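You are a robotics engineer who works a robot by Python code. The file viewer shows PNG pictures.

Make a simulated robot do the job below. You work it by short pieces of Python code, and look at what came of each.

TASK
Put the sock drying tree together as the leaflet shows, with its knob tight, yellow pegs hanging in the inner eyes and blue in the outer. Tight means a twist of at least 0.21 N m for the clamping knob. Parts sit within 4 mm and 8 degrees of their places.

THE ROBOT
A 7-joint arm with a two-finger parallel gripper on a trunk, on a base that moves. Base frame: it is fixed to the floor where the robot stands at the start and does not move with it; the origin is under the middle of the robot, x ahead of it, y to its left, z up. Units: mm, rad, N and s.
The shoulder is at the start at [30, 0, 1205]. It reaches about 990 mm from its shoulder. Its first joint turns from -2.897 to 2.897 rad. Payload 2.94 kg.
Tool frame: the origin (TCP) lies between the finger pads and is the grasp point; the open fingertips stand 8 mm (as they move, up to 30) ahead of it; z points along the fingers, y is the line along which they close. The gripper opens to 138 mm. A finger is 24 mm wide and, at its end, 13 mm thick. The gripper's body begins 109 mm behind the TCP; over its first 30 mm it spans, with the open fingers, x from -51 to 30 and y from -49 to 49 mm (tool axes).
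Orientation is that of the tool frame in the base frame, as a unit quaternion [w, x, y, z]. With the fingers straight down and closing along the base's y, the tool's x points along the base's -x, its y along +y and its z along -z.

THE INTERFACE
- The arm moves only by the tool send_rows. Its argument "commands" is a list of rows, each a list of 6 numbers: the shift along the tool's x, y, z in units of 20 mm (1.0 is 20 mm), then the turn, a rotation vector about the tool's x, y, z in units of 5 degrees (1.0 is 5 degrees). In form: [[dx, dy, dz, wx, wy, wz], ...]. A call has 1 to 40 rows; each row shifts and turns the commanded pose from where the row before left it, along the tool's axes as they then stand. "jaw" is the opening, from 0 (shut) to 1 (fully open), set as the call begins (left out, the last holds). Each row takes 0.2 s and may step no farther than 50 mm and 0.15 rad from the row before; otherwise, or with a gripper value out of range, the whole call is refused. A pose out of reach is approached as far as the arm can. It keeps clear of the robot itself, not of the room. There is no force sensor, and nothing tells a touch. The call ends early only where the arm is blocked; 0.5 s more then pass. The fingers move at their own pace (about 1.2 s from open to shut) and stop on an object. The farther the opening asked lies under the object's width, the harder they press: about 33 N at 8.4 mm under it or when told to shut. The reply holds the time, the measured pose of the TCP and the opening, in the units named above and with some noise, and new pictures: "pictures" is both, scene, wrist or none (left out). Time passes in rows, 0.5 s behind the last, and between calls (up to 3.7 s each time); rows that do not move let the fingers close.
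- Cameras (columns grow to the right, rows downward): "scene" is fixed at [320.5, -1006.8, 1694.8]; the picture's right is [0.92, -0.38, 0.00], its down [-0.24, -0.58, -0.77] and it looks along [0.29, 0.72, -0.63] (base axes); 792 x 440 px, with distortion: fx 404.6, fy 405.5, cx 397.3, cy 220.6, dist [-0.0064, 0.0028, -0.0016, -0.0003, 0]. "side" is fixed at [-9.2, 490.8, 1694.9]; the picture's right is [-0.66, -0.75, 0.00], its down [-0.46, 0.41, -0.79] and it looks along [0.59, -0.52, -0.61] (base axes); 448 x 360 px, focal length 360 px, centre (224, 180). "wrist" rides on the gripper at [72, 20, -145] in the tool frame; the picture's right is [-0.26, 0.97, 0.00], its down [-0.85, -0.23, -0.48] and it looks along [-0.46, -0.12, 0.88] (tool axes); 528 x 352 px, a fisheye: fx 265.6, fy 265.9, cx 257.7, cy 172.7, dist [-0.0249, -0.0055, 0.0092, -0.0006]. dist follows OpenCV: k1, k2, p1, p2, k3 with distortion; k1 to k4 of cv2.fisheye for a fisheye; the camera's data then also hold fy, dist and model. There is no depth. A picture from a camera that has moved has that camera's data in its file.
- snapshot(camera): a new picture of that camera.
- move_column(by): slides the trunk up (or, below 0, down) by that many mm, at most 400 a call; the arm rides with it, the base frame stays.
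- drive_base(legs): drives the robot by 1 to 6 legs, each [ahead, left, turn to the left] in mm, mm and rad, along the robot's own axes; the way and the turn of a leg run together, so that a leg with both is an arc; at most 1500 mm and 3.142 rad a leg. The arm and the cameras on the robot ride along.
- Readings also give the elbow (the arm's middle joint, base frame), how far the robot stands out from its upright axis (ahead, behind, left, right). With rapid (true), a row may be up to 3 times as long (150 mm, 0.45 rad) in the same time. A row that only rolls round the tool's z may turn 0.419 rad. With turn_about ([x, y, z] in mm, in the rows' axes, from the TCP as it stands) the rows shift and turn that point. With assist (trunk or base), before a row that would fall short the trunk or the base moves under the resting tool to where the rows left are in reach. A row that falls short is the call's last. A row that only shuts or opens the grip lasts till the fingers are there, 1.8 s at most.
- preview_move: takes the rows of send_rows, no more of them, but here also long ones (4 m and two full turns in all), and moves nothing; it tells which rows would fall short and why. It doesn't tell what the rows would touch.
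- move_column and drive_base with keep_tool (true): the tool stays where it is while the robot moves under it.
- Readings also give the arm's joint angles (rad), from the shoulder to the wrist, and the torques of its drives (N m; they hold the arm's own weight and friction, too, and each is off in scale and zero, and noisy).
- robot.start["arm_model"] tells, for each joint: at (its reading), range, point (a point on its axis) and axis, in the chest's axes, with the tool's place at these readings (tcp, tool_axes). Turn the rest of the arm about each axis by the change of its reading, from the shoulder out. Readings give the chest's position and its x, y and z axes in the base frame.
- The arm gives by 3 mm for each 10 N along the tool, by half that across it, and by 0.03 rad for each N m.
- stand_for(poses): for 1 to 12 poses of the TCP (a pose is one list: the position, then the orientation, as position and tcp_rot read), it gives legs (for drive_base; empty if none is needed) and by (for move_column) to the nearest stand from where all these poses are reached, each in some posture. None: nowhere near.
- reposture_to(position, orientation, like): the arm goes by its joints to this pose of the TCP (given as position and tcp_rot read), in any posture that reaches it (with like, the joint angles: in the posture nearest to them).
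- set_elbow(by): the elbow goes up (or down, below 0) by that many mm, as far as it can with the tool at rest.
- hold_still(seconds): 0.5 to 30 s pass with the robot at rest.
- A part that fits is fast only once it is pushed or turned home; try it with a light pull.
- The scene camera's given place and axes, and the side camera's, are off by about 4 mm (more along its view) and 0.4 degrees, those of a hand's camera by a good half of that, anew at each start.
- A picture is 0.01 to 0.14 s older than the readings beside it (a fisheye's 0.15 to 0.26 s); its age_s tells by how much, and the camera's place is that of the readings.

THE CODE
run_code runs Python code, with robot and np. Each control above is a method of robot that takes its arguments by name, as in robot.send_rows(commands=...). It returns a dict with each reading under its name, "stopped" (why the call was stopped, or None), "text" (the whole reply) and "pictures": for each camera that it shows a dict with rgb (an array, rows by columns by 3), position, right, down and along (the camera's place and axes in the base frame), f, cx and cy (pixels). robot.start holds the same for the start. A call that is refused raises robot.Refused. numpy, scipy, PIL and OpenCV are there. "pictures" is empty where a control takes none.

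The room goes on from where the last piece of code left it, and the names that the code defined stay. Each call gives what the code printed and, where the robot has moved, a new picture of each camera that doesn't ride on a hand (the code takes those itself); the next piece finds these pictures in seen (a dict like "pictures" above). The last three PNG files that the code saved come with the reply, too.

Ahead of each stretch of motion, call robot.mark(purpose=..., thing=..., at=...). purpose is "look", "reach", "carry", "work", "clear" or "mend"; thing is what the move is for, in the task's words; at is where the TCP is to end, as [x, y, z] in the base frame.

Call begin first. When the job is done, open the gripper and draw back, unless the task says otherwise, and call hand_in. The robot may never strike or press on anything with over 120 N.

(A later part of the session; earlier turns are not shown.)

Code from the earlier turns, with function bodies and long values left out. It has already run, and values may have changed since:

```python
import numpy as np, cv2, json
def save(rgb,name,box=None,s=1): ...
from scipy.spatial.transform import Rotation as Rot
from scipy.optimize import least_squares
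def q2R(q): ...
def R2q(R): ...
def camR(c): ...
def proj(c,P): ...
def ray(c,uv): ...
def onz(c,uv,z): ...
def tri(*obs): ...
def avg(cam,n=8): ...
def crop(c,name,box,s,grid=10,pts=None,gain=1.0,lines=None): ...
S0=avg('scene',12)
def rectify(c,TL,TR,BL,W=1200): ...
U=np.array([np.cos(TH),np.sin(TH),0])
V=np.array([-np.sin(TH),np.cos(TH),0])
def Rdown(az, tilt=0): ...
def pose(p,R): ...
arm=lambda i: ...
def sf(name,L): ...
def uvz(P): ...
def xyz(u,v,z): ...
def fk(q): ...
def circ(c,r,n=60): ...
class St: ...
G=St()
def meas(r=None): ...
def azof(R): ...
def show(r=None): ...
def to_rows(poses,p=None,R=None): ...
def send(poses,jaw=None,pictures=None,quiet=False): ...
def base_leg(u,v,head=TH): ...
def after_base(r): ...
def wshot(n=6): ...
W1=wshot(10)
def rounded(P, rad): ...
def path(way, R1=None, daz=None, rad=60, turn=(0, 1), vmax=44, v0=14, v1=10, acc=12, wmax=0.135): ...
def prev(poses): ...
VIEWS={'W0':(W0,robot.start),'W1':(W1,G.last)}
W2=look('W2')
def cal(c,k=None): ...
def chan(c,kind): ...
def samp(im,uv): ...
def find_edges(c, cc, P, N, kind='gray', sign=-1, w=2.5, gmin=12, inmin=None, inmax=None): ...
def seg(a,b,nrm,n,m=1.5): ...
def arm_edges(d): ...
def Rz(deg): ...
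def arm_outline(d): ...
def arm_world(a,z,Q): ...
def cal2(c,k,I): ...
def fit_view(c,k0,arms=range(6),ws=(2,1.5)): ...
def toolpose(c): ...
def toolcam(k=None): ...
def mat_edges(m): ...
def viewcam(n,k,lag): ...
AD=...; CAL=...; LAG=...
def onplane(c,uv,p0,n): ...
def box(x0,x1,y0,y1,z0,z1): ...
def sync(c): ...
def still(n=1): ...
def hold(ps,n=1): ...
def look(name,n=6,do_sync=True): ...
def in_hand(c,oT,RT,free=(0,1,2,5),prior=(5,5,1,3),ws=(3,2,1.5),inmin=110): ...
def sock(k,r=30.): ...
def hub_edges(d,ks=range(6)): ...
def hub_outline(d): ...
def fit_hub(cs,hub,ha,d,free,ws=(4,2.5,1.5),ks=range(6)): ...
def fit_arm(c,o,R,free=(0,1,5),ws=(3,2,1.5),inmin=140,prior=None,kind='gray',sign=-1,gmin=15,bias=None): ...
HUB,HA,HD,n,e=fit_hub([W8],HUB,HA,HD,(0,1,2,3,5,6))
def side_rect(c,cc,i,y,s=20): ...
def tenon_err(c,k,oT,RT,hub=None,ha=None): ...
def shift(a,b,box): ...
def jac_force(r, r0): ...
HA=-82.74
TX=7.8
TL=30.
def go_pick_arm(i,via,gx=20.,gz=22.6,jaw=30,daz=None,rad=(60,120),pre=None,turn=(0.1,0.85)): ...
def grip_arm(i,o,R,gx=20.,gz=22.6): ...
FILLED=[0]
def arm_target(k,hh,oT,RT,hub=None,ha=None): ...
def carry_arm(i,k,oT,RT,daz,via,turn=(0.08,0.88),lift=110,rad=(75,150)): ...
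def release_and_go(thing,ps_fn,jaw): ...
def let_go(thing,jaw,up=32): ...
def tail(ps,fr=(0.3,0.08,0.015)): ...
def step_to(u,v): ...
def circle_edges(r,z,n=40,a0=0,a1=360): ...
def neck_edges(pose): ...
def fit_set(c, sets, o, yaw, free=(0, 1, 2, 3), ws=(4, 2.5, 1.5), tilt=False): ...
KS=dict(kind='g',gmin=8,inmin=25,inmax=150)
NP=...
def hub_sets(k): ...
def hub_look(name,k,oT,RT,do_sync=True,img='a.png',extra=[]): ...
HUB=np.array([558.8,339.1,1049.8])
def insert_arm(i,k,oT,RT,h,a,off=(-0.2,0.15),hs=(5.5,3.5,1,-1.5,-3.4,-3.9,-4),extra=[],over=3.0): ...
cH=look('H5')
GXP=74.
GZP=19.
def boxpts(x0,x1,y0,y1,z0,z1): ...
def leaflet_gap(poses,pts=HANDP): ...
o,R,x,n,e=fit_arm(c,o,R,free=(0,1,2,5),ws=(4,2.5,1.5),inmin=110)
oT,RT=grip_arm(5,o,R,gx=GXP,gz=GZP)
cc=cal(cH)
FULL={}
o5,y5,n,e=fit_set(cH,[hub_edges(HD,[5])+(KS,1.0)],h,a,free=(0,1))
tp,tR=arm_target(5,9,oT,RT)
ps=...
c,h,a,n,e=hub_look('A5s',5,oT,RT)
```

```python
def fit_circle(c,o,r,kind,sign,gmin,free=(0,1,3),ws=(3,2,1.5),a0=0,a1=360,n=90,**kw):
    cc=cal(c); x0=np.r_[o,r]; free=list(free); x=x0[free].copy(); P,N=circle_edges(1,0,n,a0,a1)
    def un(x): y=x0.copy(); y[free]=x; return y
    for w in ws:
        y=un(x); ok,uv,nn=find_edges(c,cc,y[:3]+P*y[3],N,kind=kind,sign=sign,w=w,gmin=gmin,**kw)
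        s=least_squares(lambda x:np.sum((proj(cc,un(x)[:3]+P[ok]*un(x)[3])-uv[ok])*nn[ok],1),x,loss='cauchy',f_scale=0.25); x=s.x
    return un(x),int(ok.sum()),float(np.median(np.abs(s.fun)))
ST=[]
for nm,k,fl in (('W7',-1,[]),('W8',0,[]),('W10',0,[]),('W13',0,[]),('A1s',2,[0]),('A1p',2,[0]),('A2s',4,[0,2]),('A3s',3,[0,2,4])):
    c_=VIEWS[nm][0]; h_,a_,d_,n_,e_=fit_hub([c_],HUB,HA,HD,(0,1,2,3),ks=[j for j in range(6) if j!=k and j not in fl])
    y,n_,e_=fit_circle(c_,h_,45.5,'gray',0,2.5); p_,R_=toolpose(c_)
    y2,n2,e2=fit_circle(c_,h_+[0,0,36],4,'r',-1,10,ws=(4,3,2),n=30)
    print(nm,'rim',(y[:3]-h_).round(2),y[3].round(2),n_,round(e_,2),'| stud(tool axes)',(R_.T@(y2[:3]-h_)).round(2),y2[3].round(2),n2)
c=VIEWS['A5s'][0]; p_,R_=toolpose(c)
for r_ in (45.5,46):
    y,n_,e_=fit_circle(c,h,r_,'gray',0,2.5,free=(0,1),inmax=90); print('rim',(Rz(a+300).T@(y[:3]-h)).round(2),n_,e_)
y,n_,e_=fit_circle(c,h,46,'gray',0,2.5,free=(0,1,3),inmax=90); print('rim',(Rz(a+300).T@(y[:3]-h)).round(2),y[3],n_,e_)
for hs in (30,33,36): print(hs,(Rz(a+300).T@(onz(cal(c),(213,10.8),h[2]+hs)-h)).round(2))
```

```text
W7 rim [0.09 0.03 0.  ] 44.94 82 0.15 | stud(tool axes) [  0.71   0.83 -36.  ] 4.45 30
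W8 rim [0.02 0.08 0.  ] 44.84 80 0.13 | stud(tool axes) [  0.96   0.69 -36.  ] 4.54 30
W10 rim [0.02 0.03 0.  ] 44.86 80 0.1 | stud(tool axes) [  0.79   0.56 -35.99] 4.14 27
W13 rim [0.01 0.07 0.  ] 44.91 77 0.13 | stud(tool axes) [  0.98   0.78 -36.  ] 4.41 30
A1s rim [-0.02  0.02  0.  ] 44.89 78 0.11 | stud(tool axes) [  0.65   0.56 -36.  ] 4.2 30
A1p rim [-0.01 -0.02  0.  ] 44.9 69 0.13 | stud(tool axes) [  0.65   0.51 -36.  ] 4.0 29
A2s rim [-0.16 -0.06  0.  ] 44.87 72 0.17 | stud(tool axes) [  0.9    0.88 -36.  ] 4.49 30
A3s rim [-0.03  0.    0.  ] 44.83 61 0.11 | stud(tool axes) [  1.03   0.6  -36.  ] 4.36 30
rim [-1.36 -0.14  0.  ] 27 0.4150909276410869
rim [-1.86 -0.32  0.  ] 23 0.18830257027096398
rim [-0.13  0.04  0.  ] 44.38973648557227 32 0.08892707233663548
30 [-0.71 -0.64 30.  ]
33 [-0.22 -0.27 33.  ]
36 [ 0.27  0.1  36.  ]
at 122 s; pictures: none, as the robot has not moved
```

```python
RIM=circle_edges(44.88,0,120)+(dict(kind='gray',sign=0,gmin=2.5,inmax=90),1.5)
h,a,n,e=fit_set(c,hub_sets(5)+[RIM],h,a,ws=(2.5,1.5,1.2)); print(h.round(2),a,n,e,tenon_err(c,5,oT,RT,h,a))
oT2,RT2,x,n,e=in_hand(c,oT,RT,inmin=90); oT=(oT+oT2)/2
r0=G.last; Ra=Rz(a+300); tR=G.cR.copy()
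T=lambda hh: h+Ra@[30-0.2,0.05,hh]-tR@(oT+RT@[TX,0,-TL])
print(uvz(T(0)).round(2),uvz(G.cp).round(2))
robot.mark(purpose='work',thing='arm 6 into its socket',at=T(-23).tolist())
send([(T(hh),tR) for hh in (6,3,0.5,-1.5,-3,-3.4,-3.5)],quiet=True); print('mouth force',jac_force(G.last,r0))
c,h2,a2,n,e=hub_look('A5m',5,oT,RT,do_sync=False,img='b.png',extra=[RIM])
print(in_hand(c,oT,RT,free=(0,1,2,4,5),prior=(3,3,3,3,3),inmin=90)[2:])
```

```text
[ 559.35  339.35 1050.15] -82.87864593329006 [39, 0, 26, 22, 0, 43] 0.18116607198326182 (array([-0.54,  0.68, 10.35]), array([-0.03,  0.02, -0.03]))
[  13.78  281.87 1098.25] [  14.47  281.5  1108.69]
mouth force [ 0.8 -0.2  0.1]
A5m tool [  12.21  281.9  1093.64] az 37.12 off cmd (u,v,z) [-1.57  0.03 -1.11] rot [0.04 0.06 0.12]
hub [ 557.67  339.87 1048.12] -82.63 [39, 0, 35, 22, 0, 43] 0.211 tenon [ 0.16  0.37 -2.61] [-0.1  -0.   -0.16]
(array([ 0.19364223,  1.23612511,  7.50109192,  3.11873012, -0.46916885]), 96, 0.22591852319923558)
at 124 s; pictures: scene, side, b.png
```

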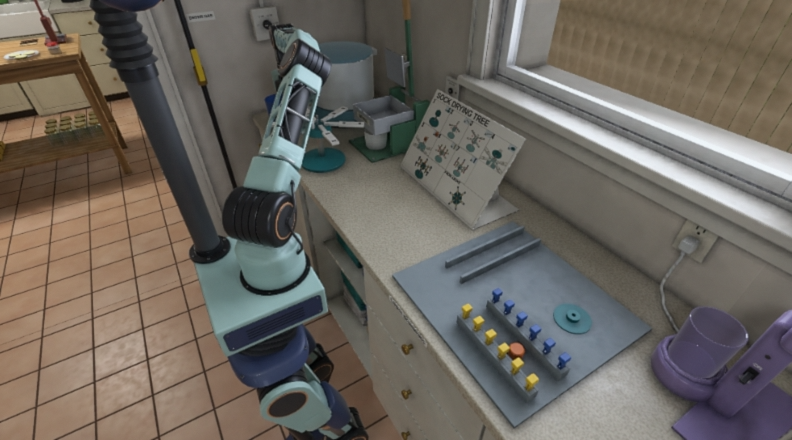

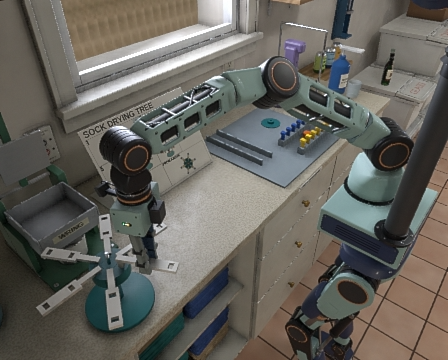

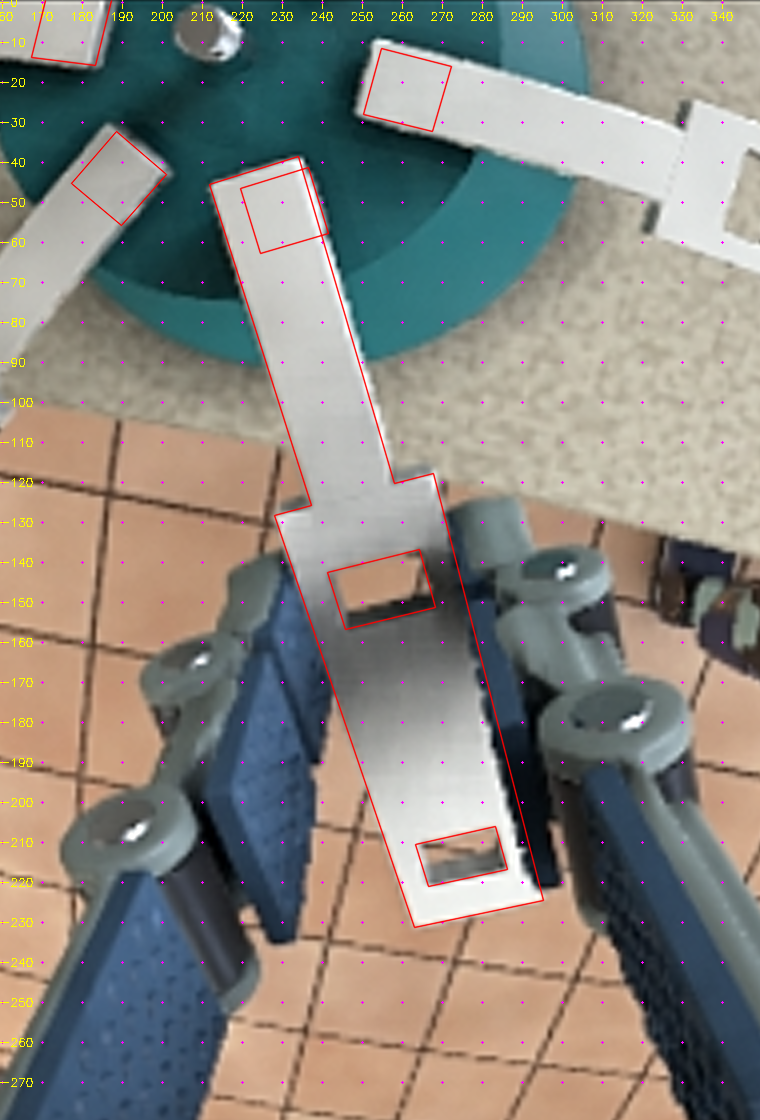

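```python
cA,cB=VIEWS['A5s'][0],VIEWS['A5m'][0]
print('same fit before',in_hand(cA,oT,RT,free=(0,1,2,4,5),prior=(3,3,3,3,3),inmin=90)[2])
for nm,bx in (('neck end',(208,35,242,60)),('inner eye',(240,132,270,160)),('outer eye',(260,202,290,232))): print(nm,shift(cA,cB,bx))
save(np.hstack([crop(x,None,(205,30,255,80),12,gain=1.1,grid=5) for x in (cA,cB)]),'a.png')
D5=avg('side',8); crop(D5,'b.png',(85,225,185,300),10,gain=1.3,grid=5)
```

```text
same fit before [ 0.15460611  1.20830363  7.33592406  3.03947115 -0.46607055]
neck end (array([-0.13,  0.14], dtype=float32), 0.993)
inner eye (array([0.19, 0.03], dtype=float32), 0.984)
outer eye (array([0.07, 0.13], dtype=float32), 0.962)
at 124 s; pictures: a.png, b.png
```

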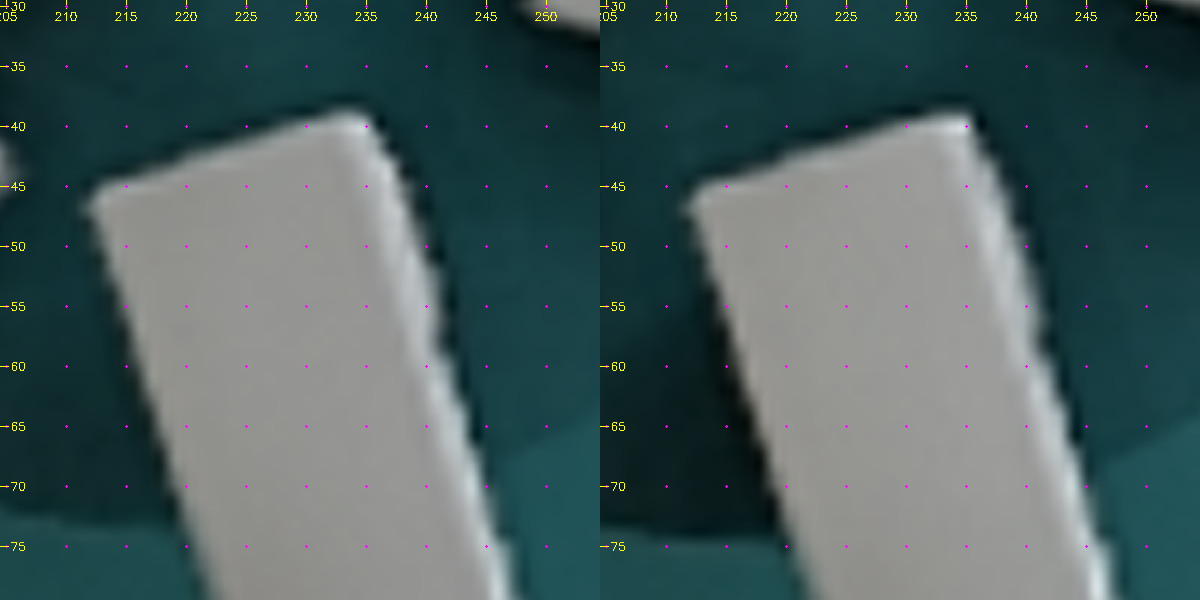

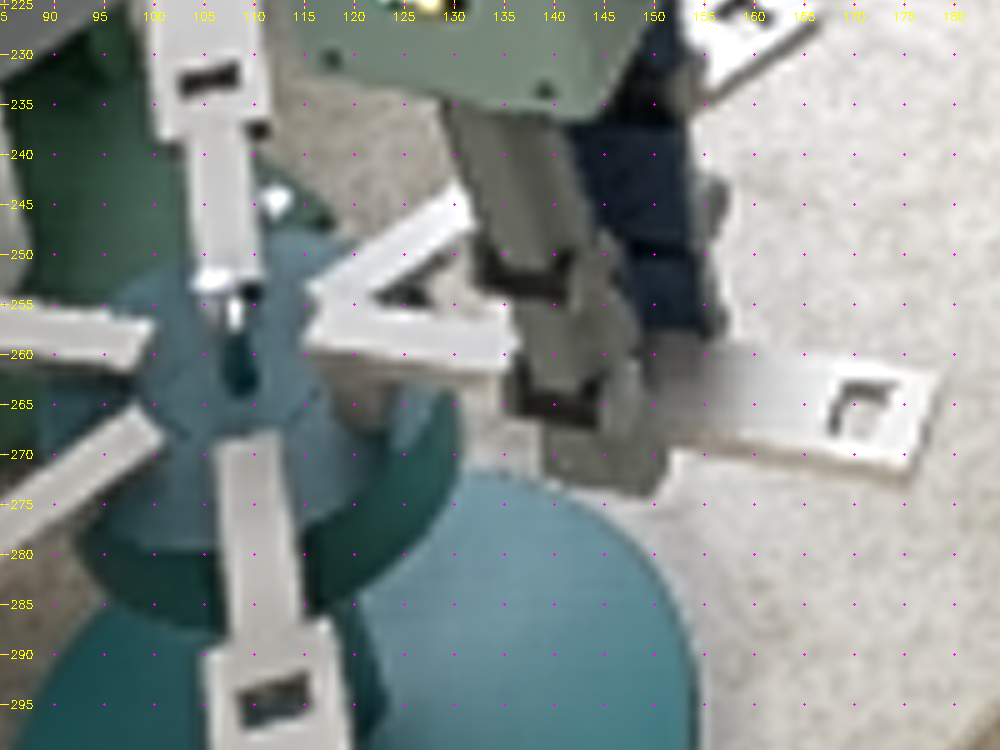

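```python
p0=G.cp.copy()
send([(p0+[0,0,-d],G.cR) for d in (3,6,8,8.5)],quiet=True); F=jac_force(G.last,r0); print('force',F)
c=look('A5n',do_sync=False)
sh=[shift(cA,c,bx)[0] for bx in ((208,35,242,60),(260,202,290,232))]; print(sh)
assert F[2]<3 and np.abs(sh).max()<0.7
p0=G.cp.copy()
send([(p0+[0,0,-d],G.cR) for d in (4,8,11,12.3,12.6,12.7)]); print('force',jac_force(G.last,r0))
c,h2,a2,n,e=hub_look('A5p',5,oT,RT,do_sync=False,img='b.png',extra=[RIM])
print([shift(cA,c,bx)[0] for bx in ((208,35,242,60),(260,202,290,232))])
D5=avg('side',8); crop(D5,'a.png',(85,225,185,300),10,gain=1.3,grid=5)
```

```text
force [0.5 0.3 0. ]
A5n tool [  12.97  282.93 1086.4 ] az 37.03 off cmd (u,v,z) [-0.81  1.06  0.15] rot [-0.03  0.08  0.03]
[array([-0.31,  0.16], dtype=float32), array([0.07, 0.08], dtype=float32)]
t 126.0 stop None p [ 481.  280. 1074.] uv [ 12.7 281.3] az 37.1 open 26.1 | err [-1.  -0.7  0.5] [ 0.11 -0.07  0.09]
   q [-0.754, 0.993, 0.867, 1.025, -0.709, 1.386, -2.159] tq [0.63, -18.6, 4.61, -6.17, -0.02, 0.09, -0.01] base [275.7, -340.4, 0.148] chest [275.0, -339.2, 1205.6]
force [0.3 0.3 2.4]
A5p tool [  13.44  281.53 1074.01] az 37.17 off cmd (u,v,z) [-0.34 -0.34  0.46] rot [ 0.19 -0.24  0.16]
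hub [ 559.15  339.61 1049.23] -82.66 [39, 0, 28, 19, 0, 44] 0.165 tenon [  0.     0.2  -22.96] [-0.03  0.32 -0.08]
[array([-0.52,  0.28], dtype=float32), array([0.01, 0.08], dtype=float32)]
at 126 s; pictures: scene, side, b.png, a.png
```

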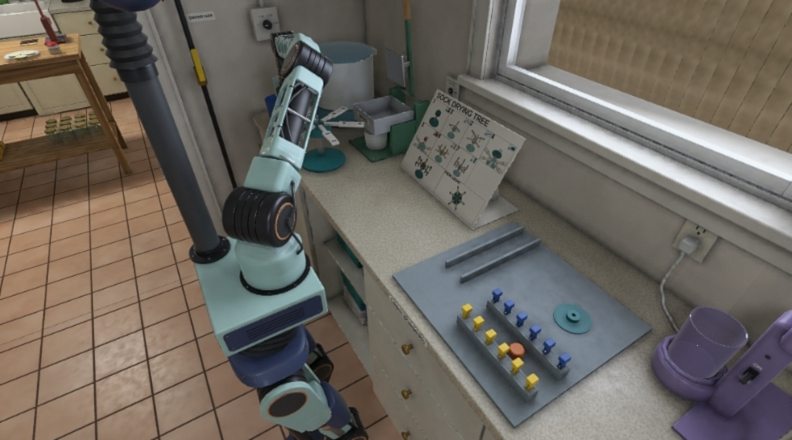

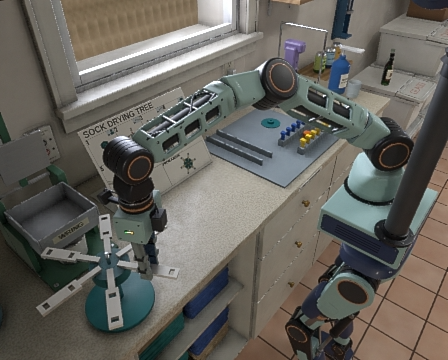

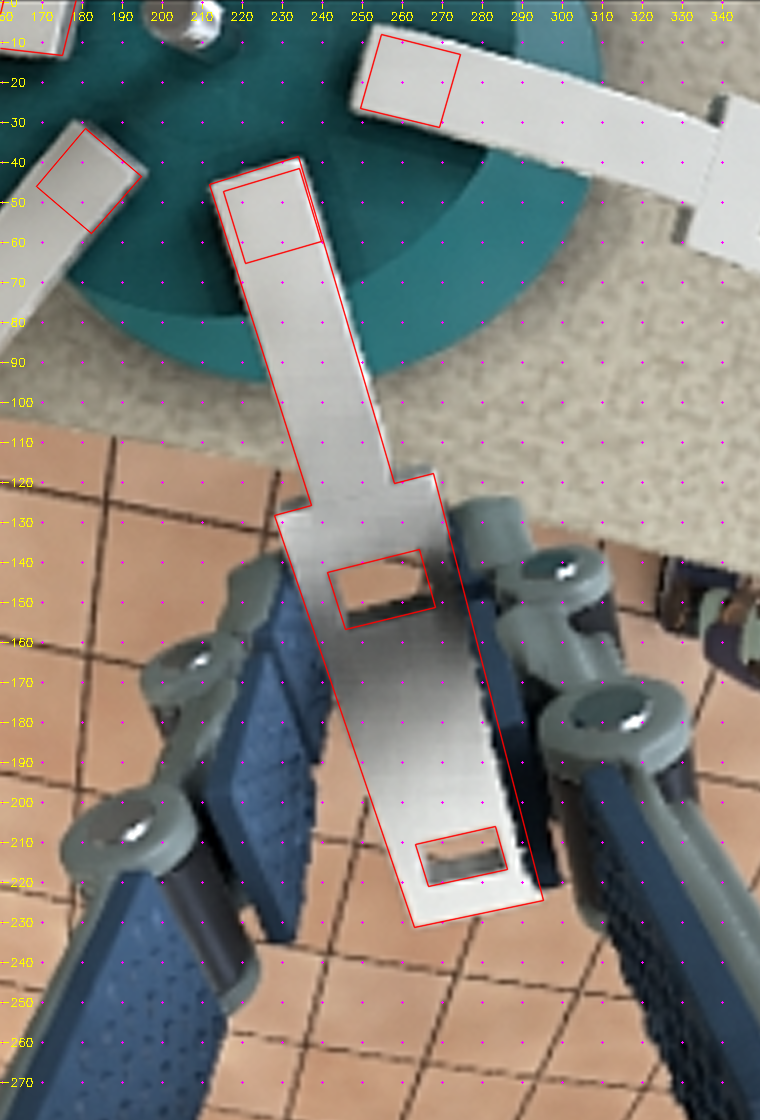

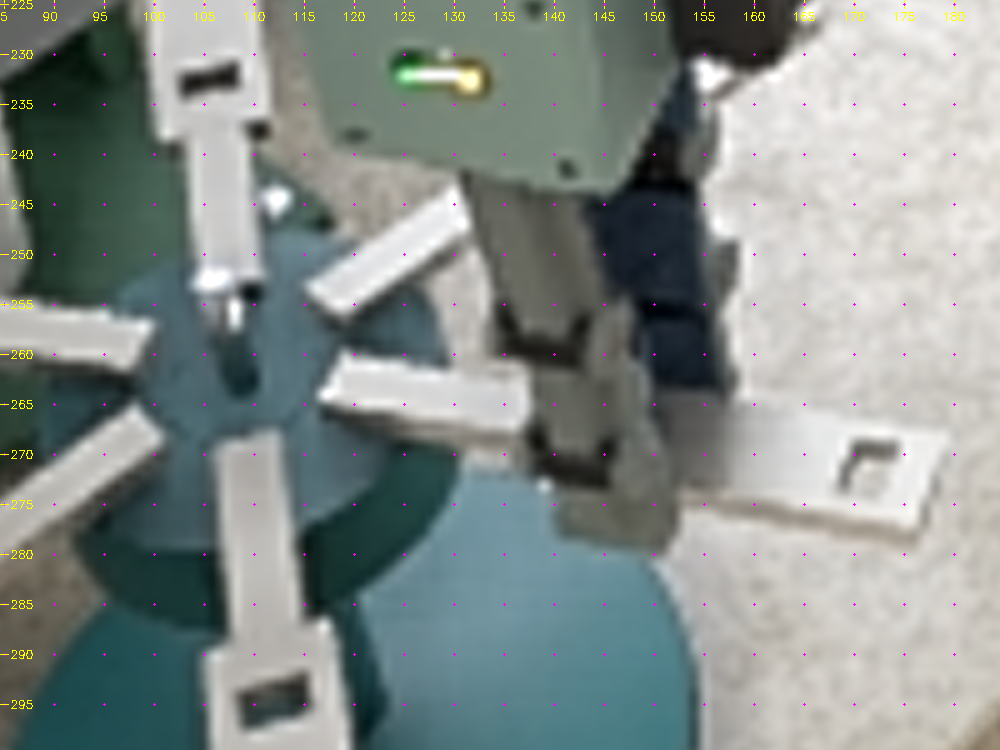

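```python
c1=viewcam('W1',CAL,LAG); c2=viewcam('W2',CAL,LAG)
P,e=tri((c1,np.array([189.8,211.8])),(c2,np.array([278,273.3]))); print('cap hole',uvz(P).round(1),e)
crop(W2,'a.png',(245,245,310,290),14,gain=1.5,grid=5)
crop(W2,'b.png',(170,180,260,305),8,gain=1.5,grid=5)
crop(S0,'c.png',(485,335,545,405),14,gain=1.3,grid=5)
```

```text
cap hole [ 317.6 -663.9  922.2] [[-0.02, -0.08], [0.08, 0.07]]
at 126 s; pictures: a.png, b.png, c.png
```

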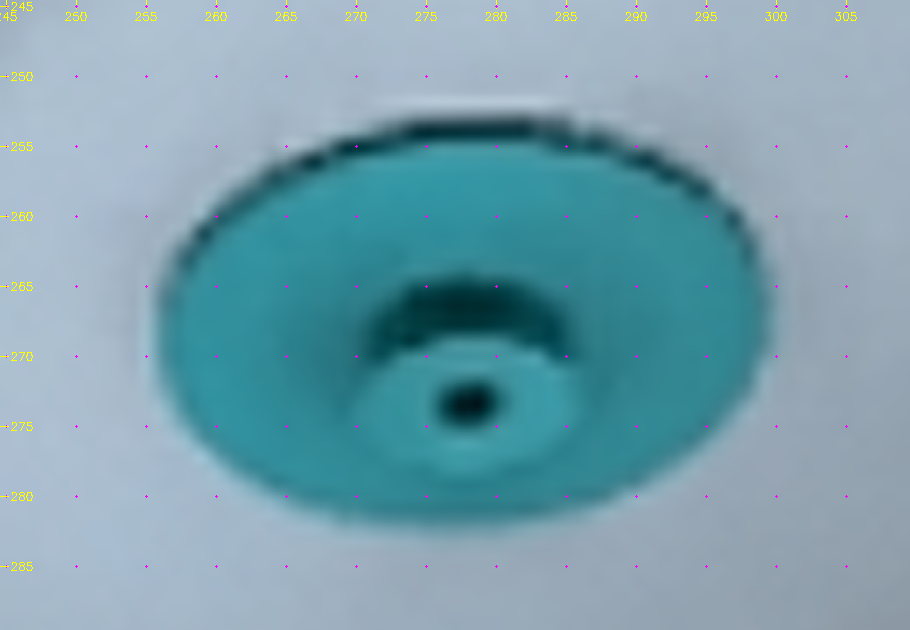

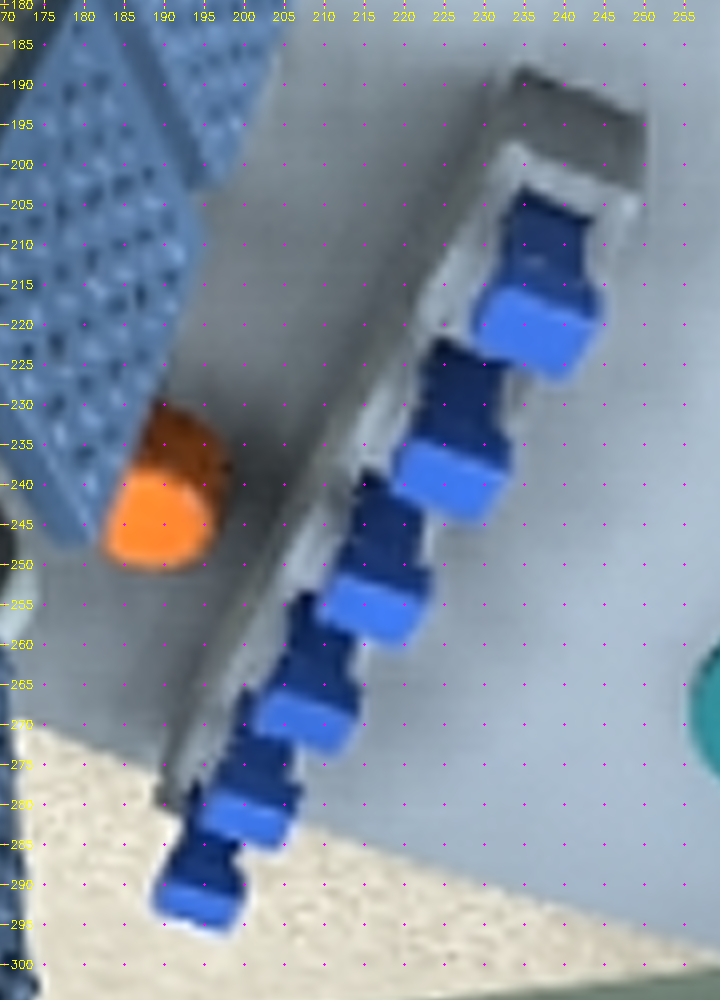

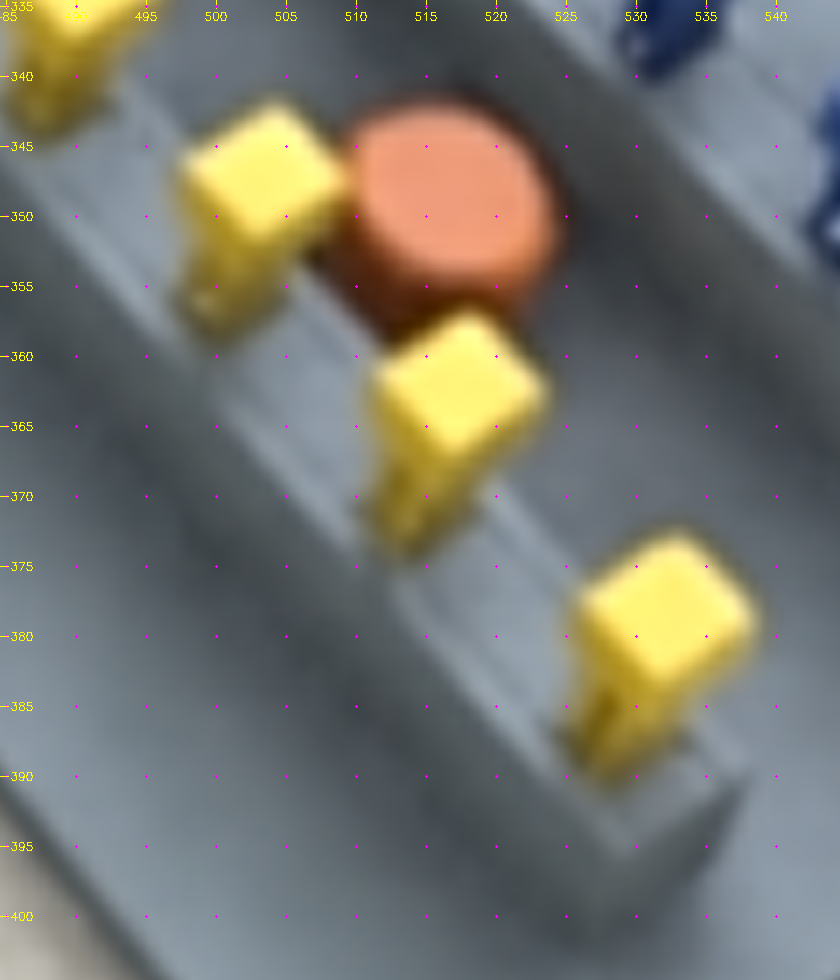

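```python
CAPc=P.copy()
def circ_line(c,o,r): return proj(c,circ(o,r))
Ls_=[circ_line(c2,CAPc,16),circ_line(c2,CAPc,4.5),circ_line(c2,CAPc-[0,0,14],16),circ_line(c2,CAPc-[0,0,14],43),circ_line(c2,CAPc-[0,0,18],43)]
a_=crop(W2,None,(245,245,310,290),10,gain=1.5,grid=5,lines=Ls_)
Ls_=[circ_line(c1,CAPc,16),circ_line(c1,CAPc,4.5),circ_line(c1,CAPc-[0,0,14],16),circ_line(c1,CAPc-[0,0,14],43),circ_line(c1,CAPc-[0,0,18],43)]
b_=crop(W1,None,(165,185,230,230),10,gain=1.5,grid=5,lines=Ls_)
save(np.hstack([a_,b_]),'a.png')
P,e=tri((c1,np.array([157.7,144])),(c2,np.array([189,244.5]))); print('knob',uvz(P).round(1),e); KNc=P
print(uvz(onz(c1,[(150.8,143.5),(164.8,144.5),(157.5,137.3),(158,151)],P[2])).round(1))
P,e=tri((c1,np.array([214.7,156.3])),(c2,np.array([236.5,221.2]))); print('b0',uvz(P).round(1),e)
print(uvz(onz(c2,[(228.3,222),(233.3,215.3),(244.8,219.7),(239.7,227.2)],P[2])).round(1))
print(uvz(onz(c1,[(199.2,112.3),(178.7,118.3),(160,124.7),(142.6,131),(126.5,137),(111.3,142.4),(214.7,156.3),(195.5,161.7),(177,166.3),(160,171.3),(129.3,179.7)],P[2])).round(1))
```

```text
knob [ 137.2 -666.6  924. ] [[-0.03, 0.69], [-0.53, -0.63]]
[[ 130.1 -680.9  924. ]
 [ 141.5 -650.7  924. ]
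 [ 121.7 -660.2  924. ]
 [ 150.8 -671.9  924. ]]
b0 [ 179.6 -543.8  967. ] [[-0.0, 0.38], [-0.34, -0.38]]
[[ 170.7 -550.9  967. ]
 [ 172.1 -536.6  967. ]
 [ 189.5 -536.4  967. ]
 [ 188.9 -552.2  967. ]]
[[  89.5 -543.2  967. ]
 [  88.7 -583.7  967. ]
 [  89.1 -623.6  967. ]
 [  89.5 -663.6  967. ]
 [  89.8 -703.6  967. ]
 [  89.1 -744.5  967. ]
 [ 178.9 -543.5  967. ]
 [ 179.7 -583.6  967. ]
 [ 179.  -623.9  967. ]
 [ 179.8 -664.   967. ]
 [ 179.4 -744.   967. ]]
at 126 s; pictures: a.png
```

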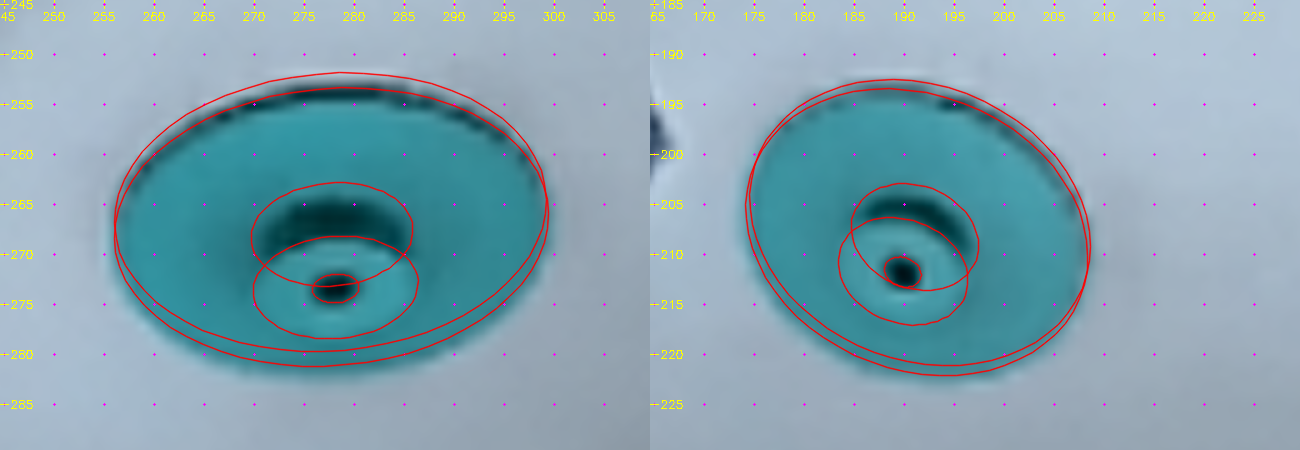

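```python
FILLED.append(5); NP[5]=np.array([22.5,0.1,7.6,0])
robot.mark(purpose='clear',thing='arm 6 of the tree',at=(G.cp+[0,0,60]).tolist())
send(still(1)+tail(path([G.cp+[0,0,60]],v0=10,v1=14),(0.2,)),jaw=46,quiet=True); cH=look('H6')
tp=np.array([CAPc[0],CAPc[1],940.5]); tR=Rdown(250)
robot.mark(purpose='reach',thing='cap',at=tp.tolist())
ps=tail(path([xyz(150,-150,1160),xyz(300,-620,1080),tp+[0,0,32]],tR,daz=-147,rad=[200,70],turn=(0.02,0.85),v0=12)); print(len(ps),leaflet_gap(ps)); prev(ps)
send(ps); cC=look('Ch')
crop(cC,'a.png',(0,0,528,352),2.2,grid=20)
crop(cH,'b.png',(100,0,400,200),4,grid=20,gain=1.2)
```

```text
H6 tool [  14.51  281.17 1133.39] az 37.01 off cmd (u,v,z) [ 0.73 -0.7  -0.16] rot [-0.2  -0.07  0.01]
31 168.6
preview: every row is in reach
t 134.1 stop None p [ 926.4 -608.3  968.6] uv [ 318.6 -664.1] az -109.6 open 45.6 | err [ 1.  -0.1 -3.9] [0.22 0.29 0.37]
   q [0.67, 1.14, 0.278, 0.796, -0.265, 1.239, -1.539] tq [0.8, -23.08, 2.01, -8.15, -0.16, -0.13, 0.06] base [275.7, -340.4, 0.148] chest [275.1, -339.0, 1205.3]
Ch tool [ 319.44 -662.56  967.6 ] az -109.59 off cmd (u,v,z) [ 1.82  1.36 -4.9 ] rot [0.23 0.46 0.41]
at 134 s; pictures: scene, side, a.png, b.png
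```

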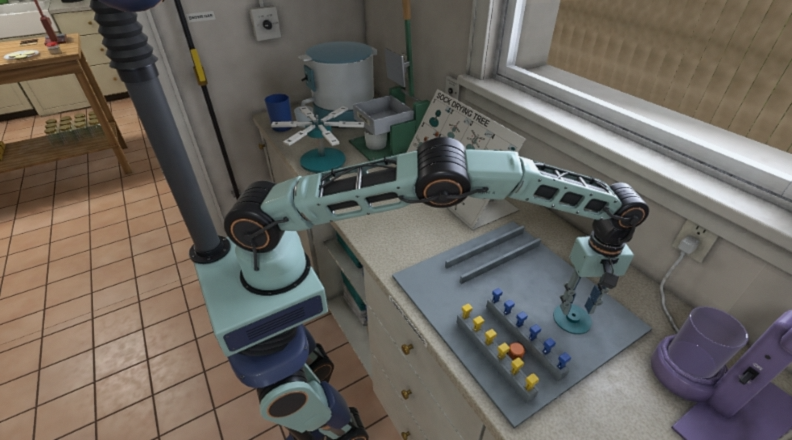

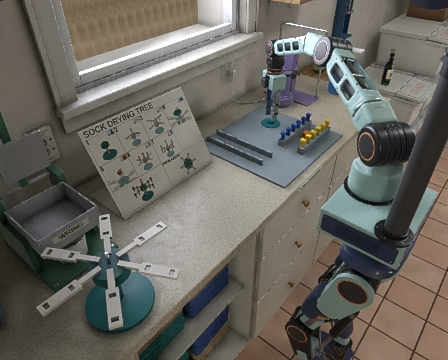

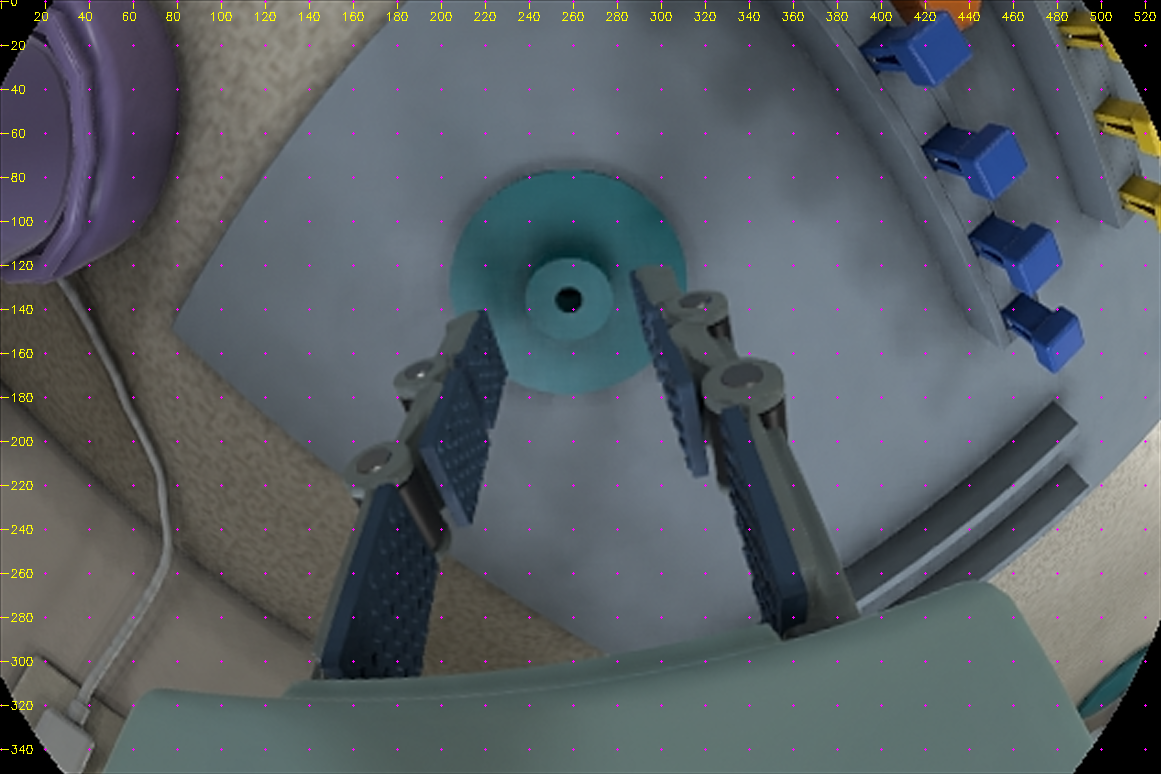

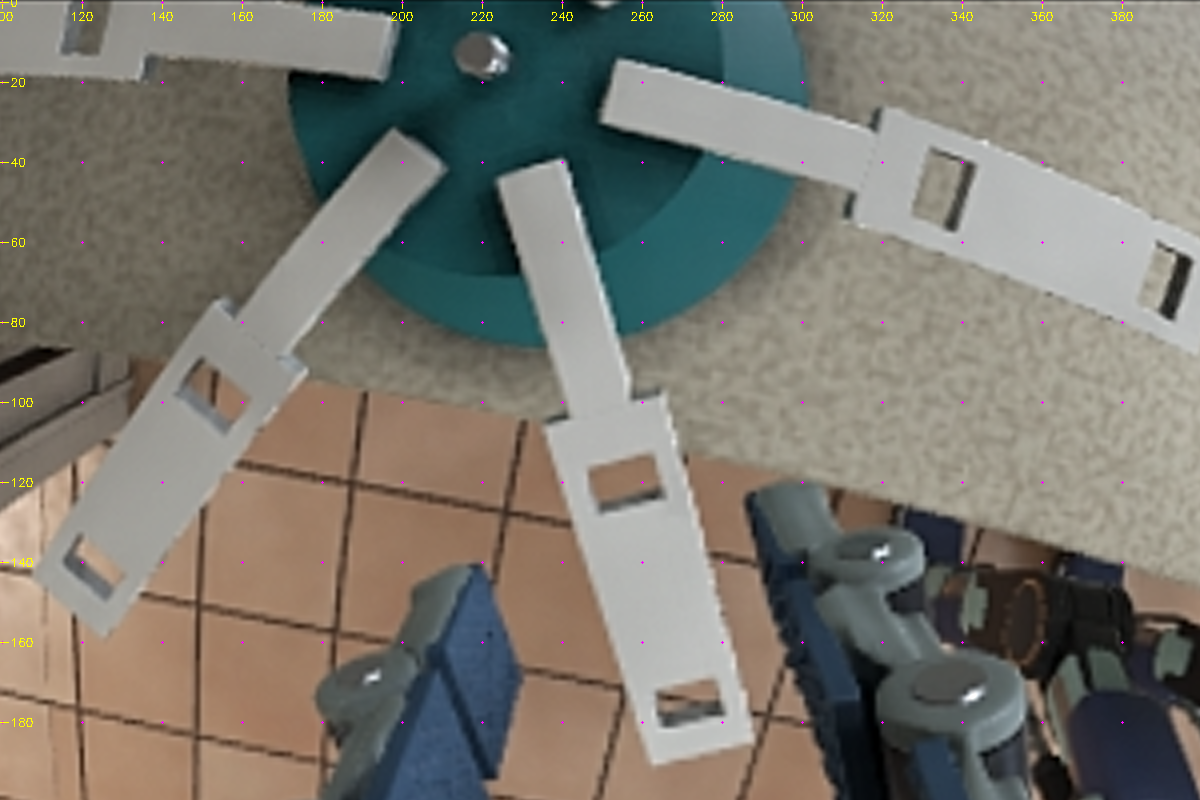

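```python
def look(name,n=6,do_sync=True,g=0.35):
    c=avg('wrist',n); VIEWS[name]=(c,{k:v for k,v in G.last.items() if k!='pictures'})
    p,R=toolpose(c); w=Rot.from_matrix(R@G.cR.T).as_rotvec()
    print(name,'tool',uvz(p).round(2),'az %.2f'%azof(R),'off cmd (u,v,z)',np.round([(p-G.cp)@U,(p-G.cp)@V,(p-G.cp)[2]],2),'rot',np.degrees(w).round(2))
    if do_sync: G.cp=p; G.cR=Rot.from_rotvec(w*g).as_matrix()@G.cR
    return c
cc=cal(cC)
y,n,e=fit_circle(cC,onz(cc,(257.8,135.3),921),4.5,'g',1,8,n=30); print('hole',uvz(y[:3]).round(2),y[3].round(2),n,e)
uvh=proj(cc,y[:3])[0]
for obs in ([(c1,np.array([189.8,211.8])),(cc,uvh)],[(c2,np.array([278,273.3])),(cc,uvh)],[(c1,np.array([189.8,211.8])),(c2,np.array([278,273.3])),(cc,uvh)]):
    P,e=tri(*obs); print(uvz(P).round(1),e)
yb,n,e=fit_circle(cC,y[:3],15.5,'g',-1,2,n=60); print('boss',uvz(yb[:3]).round(2),yb[3].round(2),n,e)
for dz in (9,11,13):
    yd,n,e=fit_circle(cC,y[:3]-[0,0,dz],43.5,'r',1,5,n=120,ws=(4,2.5,1.5)); print('disc',dz,(toolpose(cC)[1].T@(yd[:3]-y[:3])).round(2),yd[3].round(2),n,e)
crop(cC,'a.png',(195,65,320,190),8,gain=1.5,grid=5)
crop(cC,'b.png',(380,0,528,180),6,gain=1.4,grid=10)
```

```text
hole [ 317.34 -663.12  921.  ] 4.57 30 0.15648636409989125
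[ 317.  -663.6  923.1] [[-0.06, -0.07], [-0.1, 0.29]]
[ 317.1 -663.5  922.5] [[-0.05, -0.02], [-0.06, 0.11]]
[ 317.2 -663.5  922.7] [[0.01, -0.14], [-0.01, 0.09], [-0.18, 0.25]]
boss [ 317.2  -663.14  921.  ] 15.03 60 0.14323387530748283
disc 9 [0.93 0.23 9.  ] 42.83 97 0.26563464659350333
disc 11 [ 0.24  0.04 11.  ] 43.27 97 0.2659653695149337
disc 13 [-0.44 -0.14 13.  ] 43.7 96 0.2688152802745702
at 134 s; pictures: a.png, b.png
```

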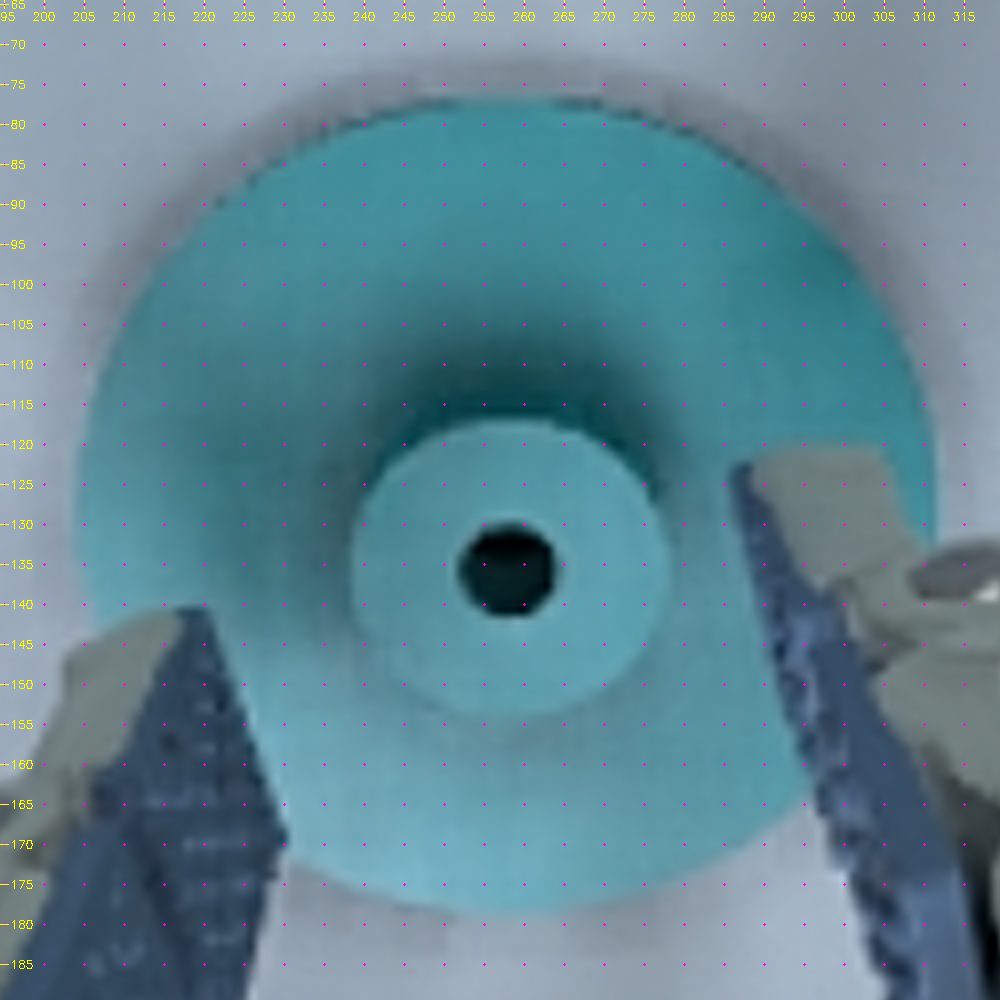

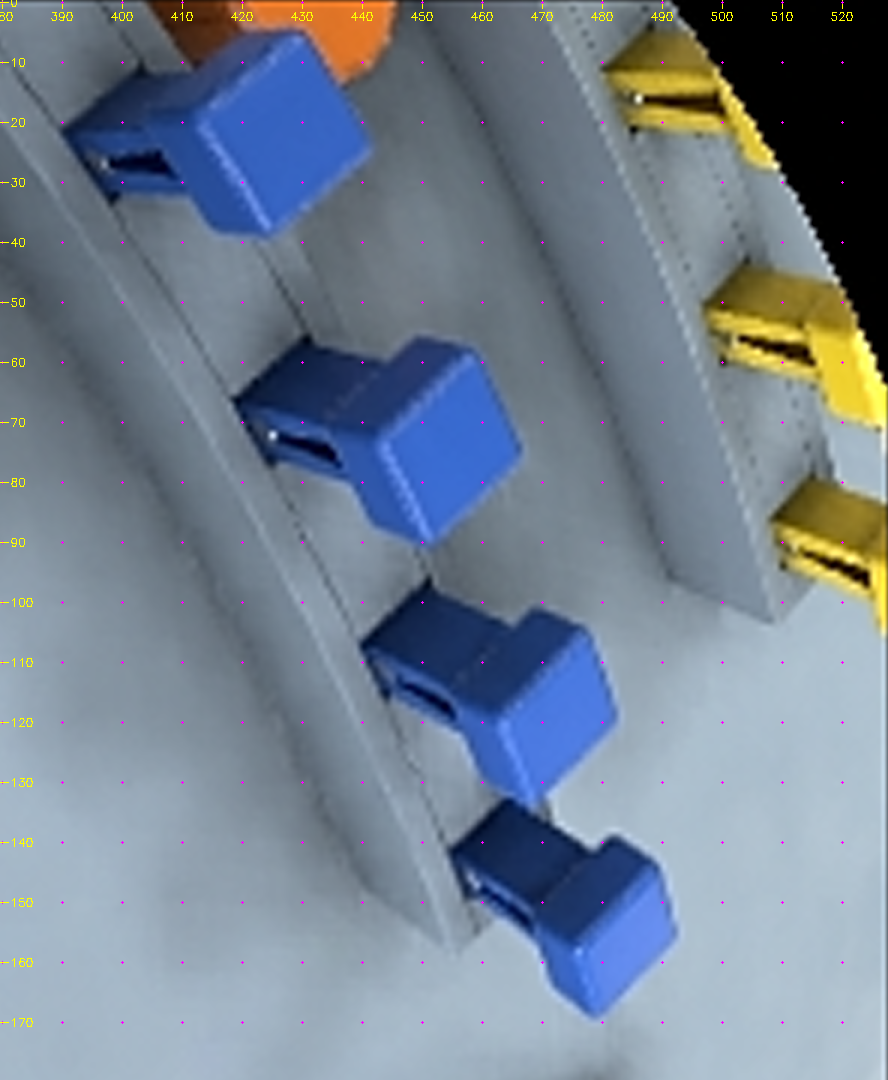

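```python
ctr=(y[:3]+yb[:3])/2; tp=np.array([ctr[0],ctr[1],943.0]); tR=Rdown(azof(G.cR))
robot.mark(purpose='reach',thing='cap',at=tp.tolist())
send(tail(path([tp],tR,turn=(0,0.6),v0=10,v1=6,acc=8),(0.2,)),quiet=True)
send(still(1),jaw=0); cG=look('Cg')
p,R=toolpose(cG)
def cap_in_hand(c,g=np.array([0,0,21.5])):
    p,R=toolpose(c); o=p+R@g
    S=[circle_edges(4.57,0,30)+(dict(kind='g',sign=1,gmin=6),1.0),circle_edges(15.0,0,60)+(dict(kind='g',sign=-1,gmin=2),0.7)]
    o2,_,n,e=fit_set(c,S,o,0,free=(0,1,2),ws=(3,2,1.5)); 
    o3,_,n3,e3=fit_set(c,S,o,0,free=(0,1),ws=(3,2,1.5))
    yd,nd,ed=fit_circle(c,o2-[0,0,11.7],43.4,'r',1,5,n=120,ws=(4,2.5,1.5),free=(0,1,2))
    print('cap in hand',(R.T@(o2-p)).round(2),n,round(e,2),'| fixed z',(R.T@(o3-p)).round(2),'| disc',(R.T@(yd[:3]-p)).round(2),nd,round(ed,2)); return R.T@(o2-p),R.T@(yd[:3]-p)
cT,dT=cap_in_hand(cG)
tc=toolcam(); crop(cG,'a.png',(185,70,335,215),7,gain=1.5,grid=10,lines=[proj(tc,circ(cT,r_)) for r_ in (4.57,15)]+[proj(tc,circ(dT,43.4))])
```

```text
t 135.9 stop None p [ 925.2 -607.8  944. ] uv [ 317.5 -663.5] az -109.8 open 29.8 | err [ 0.3 -0.3  1. ] [-0.09 -0.07 -0.2 ]
   q [0.674, 1.157, 0.272, 0.836, -0.269, 1.175, -1.534] tq [0.17, -22.28, 2.09, -8.55, -0.12, 0.01, 0.01] base [275.7, -340.4, 0.148] chest [275.1, -339.0, 1205.3]
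Cg tool [ 318.15 -662.43  943.7 ] az -109.66 off cmd (u,v,z) [0.87 0.7  0.7 ] rot [ 0.1   0.02 -0.07]
cap in hand [ 0.31 -0.12 20.43] [30, 55] 0.11 | fixed z [-0.13 -0.25 21.5 ] | disc [ 0.28 -0.11 34.08] 83 0.31
at 136 s; pictures: scene, side, a.png
```

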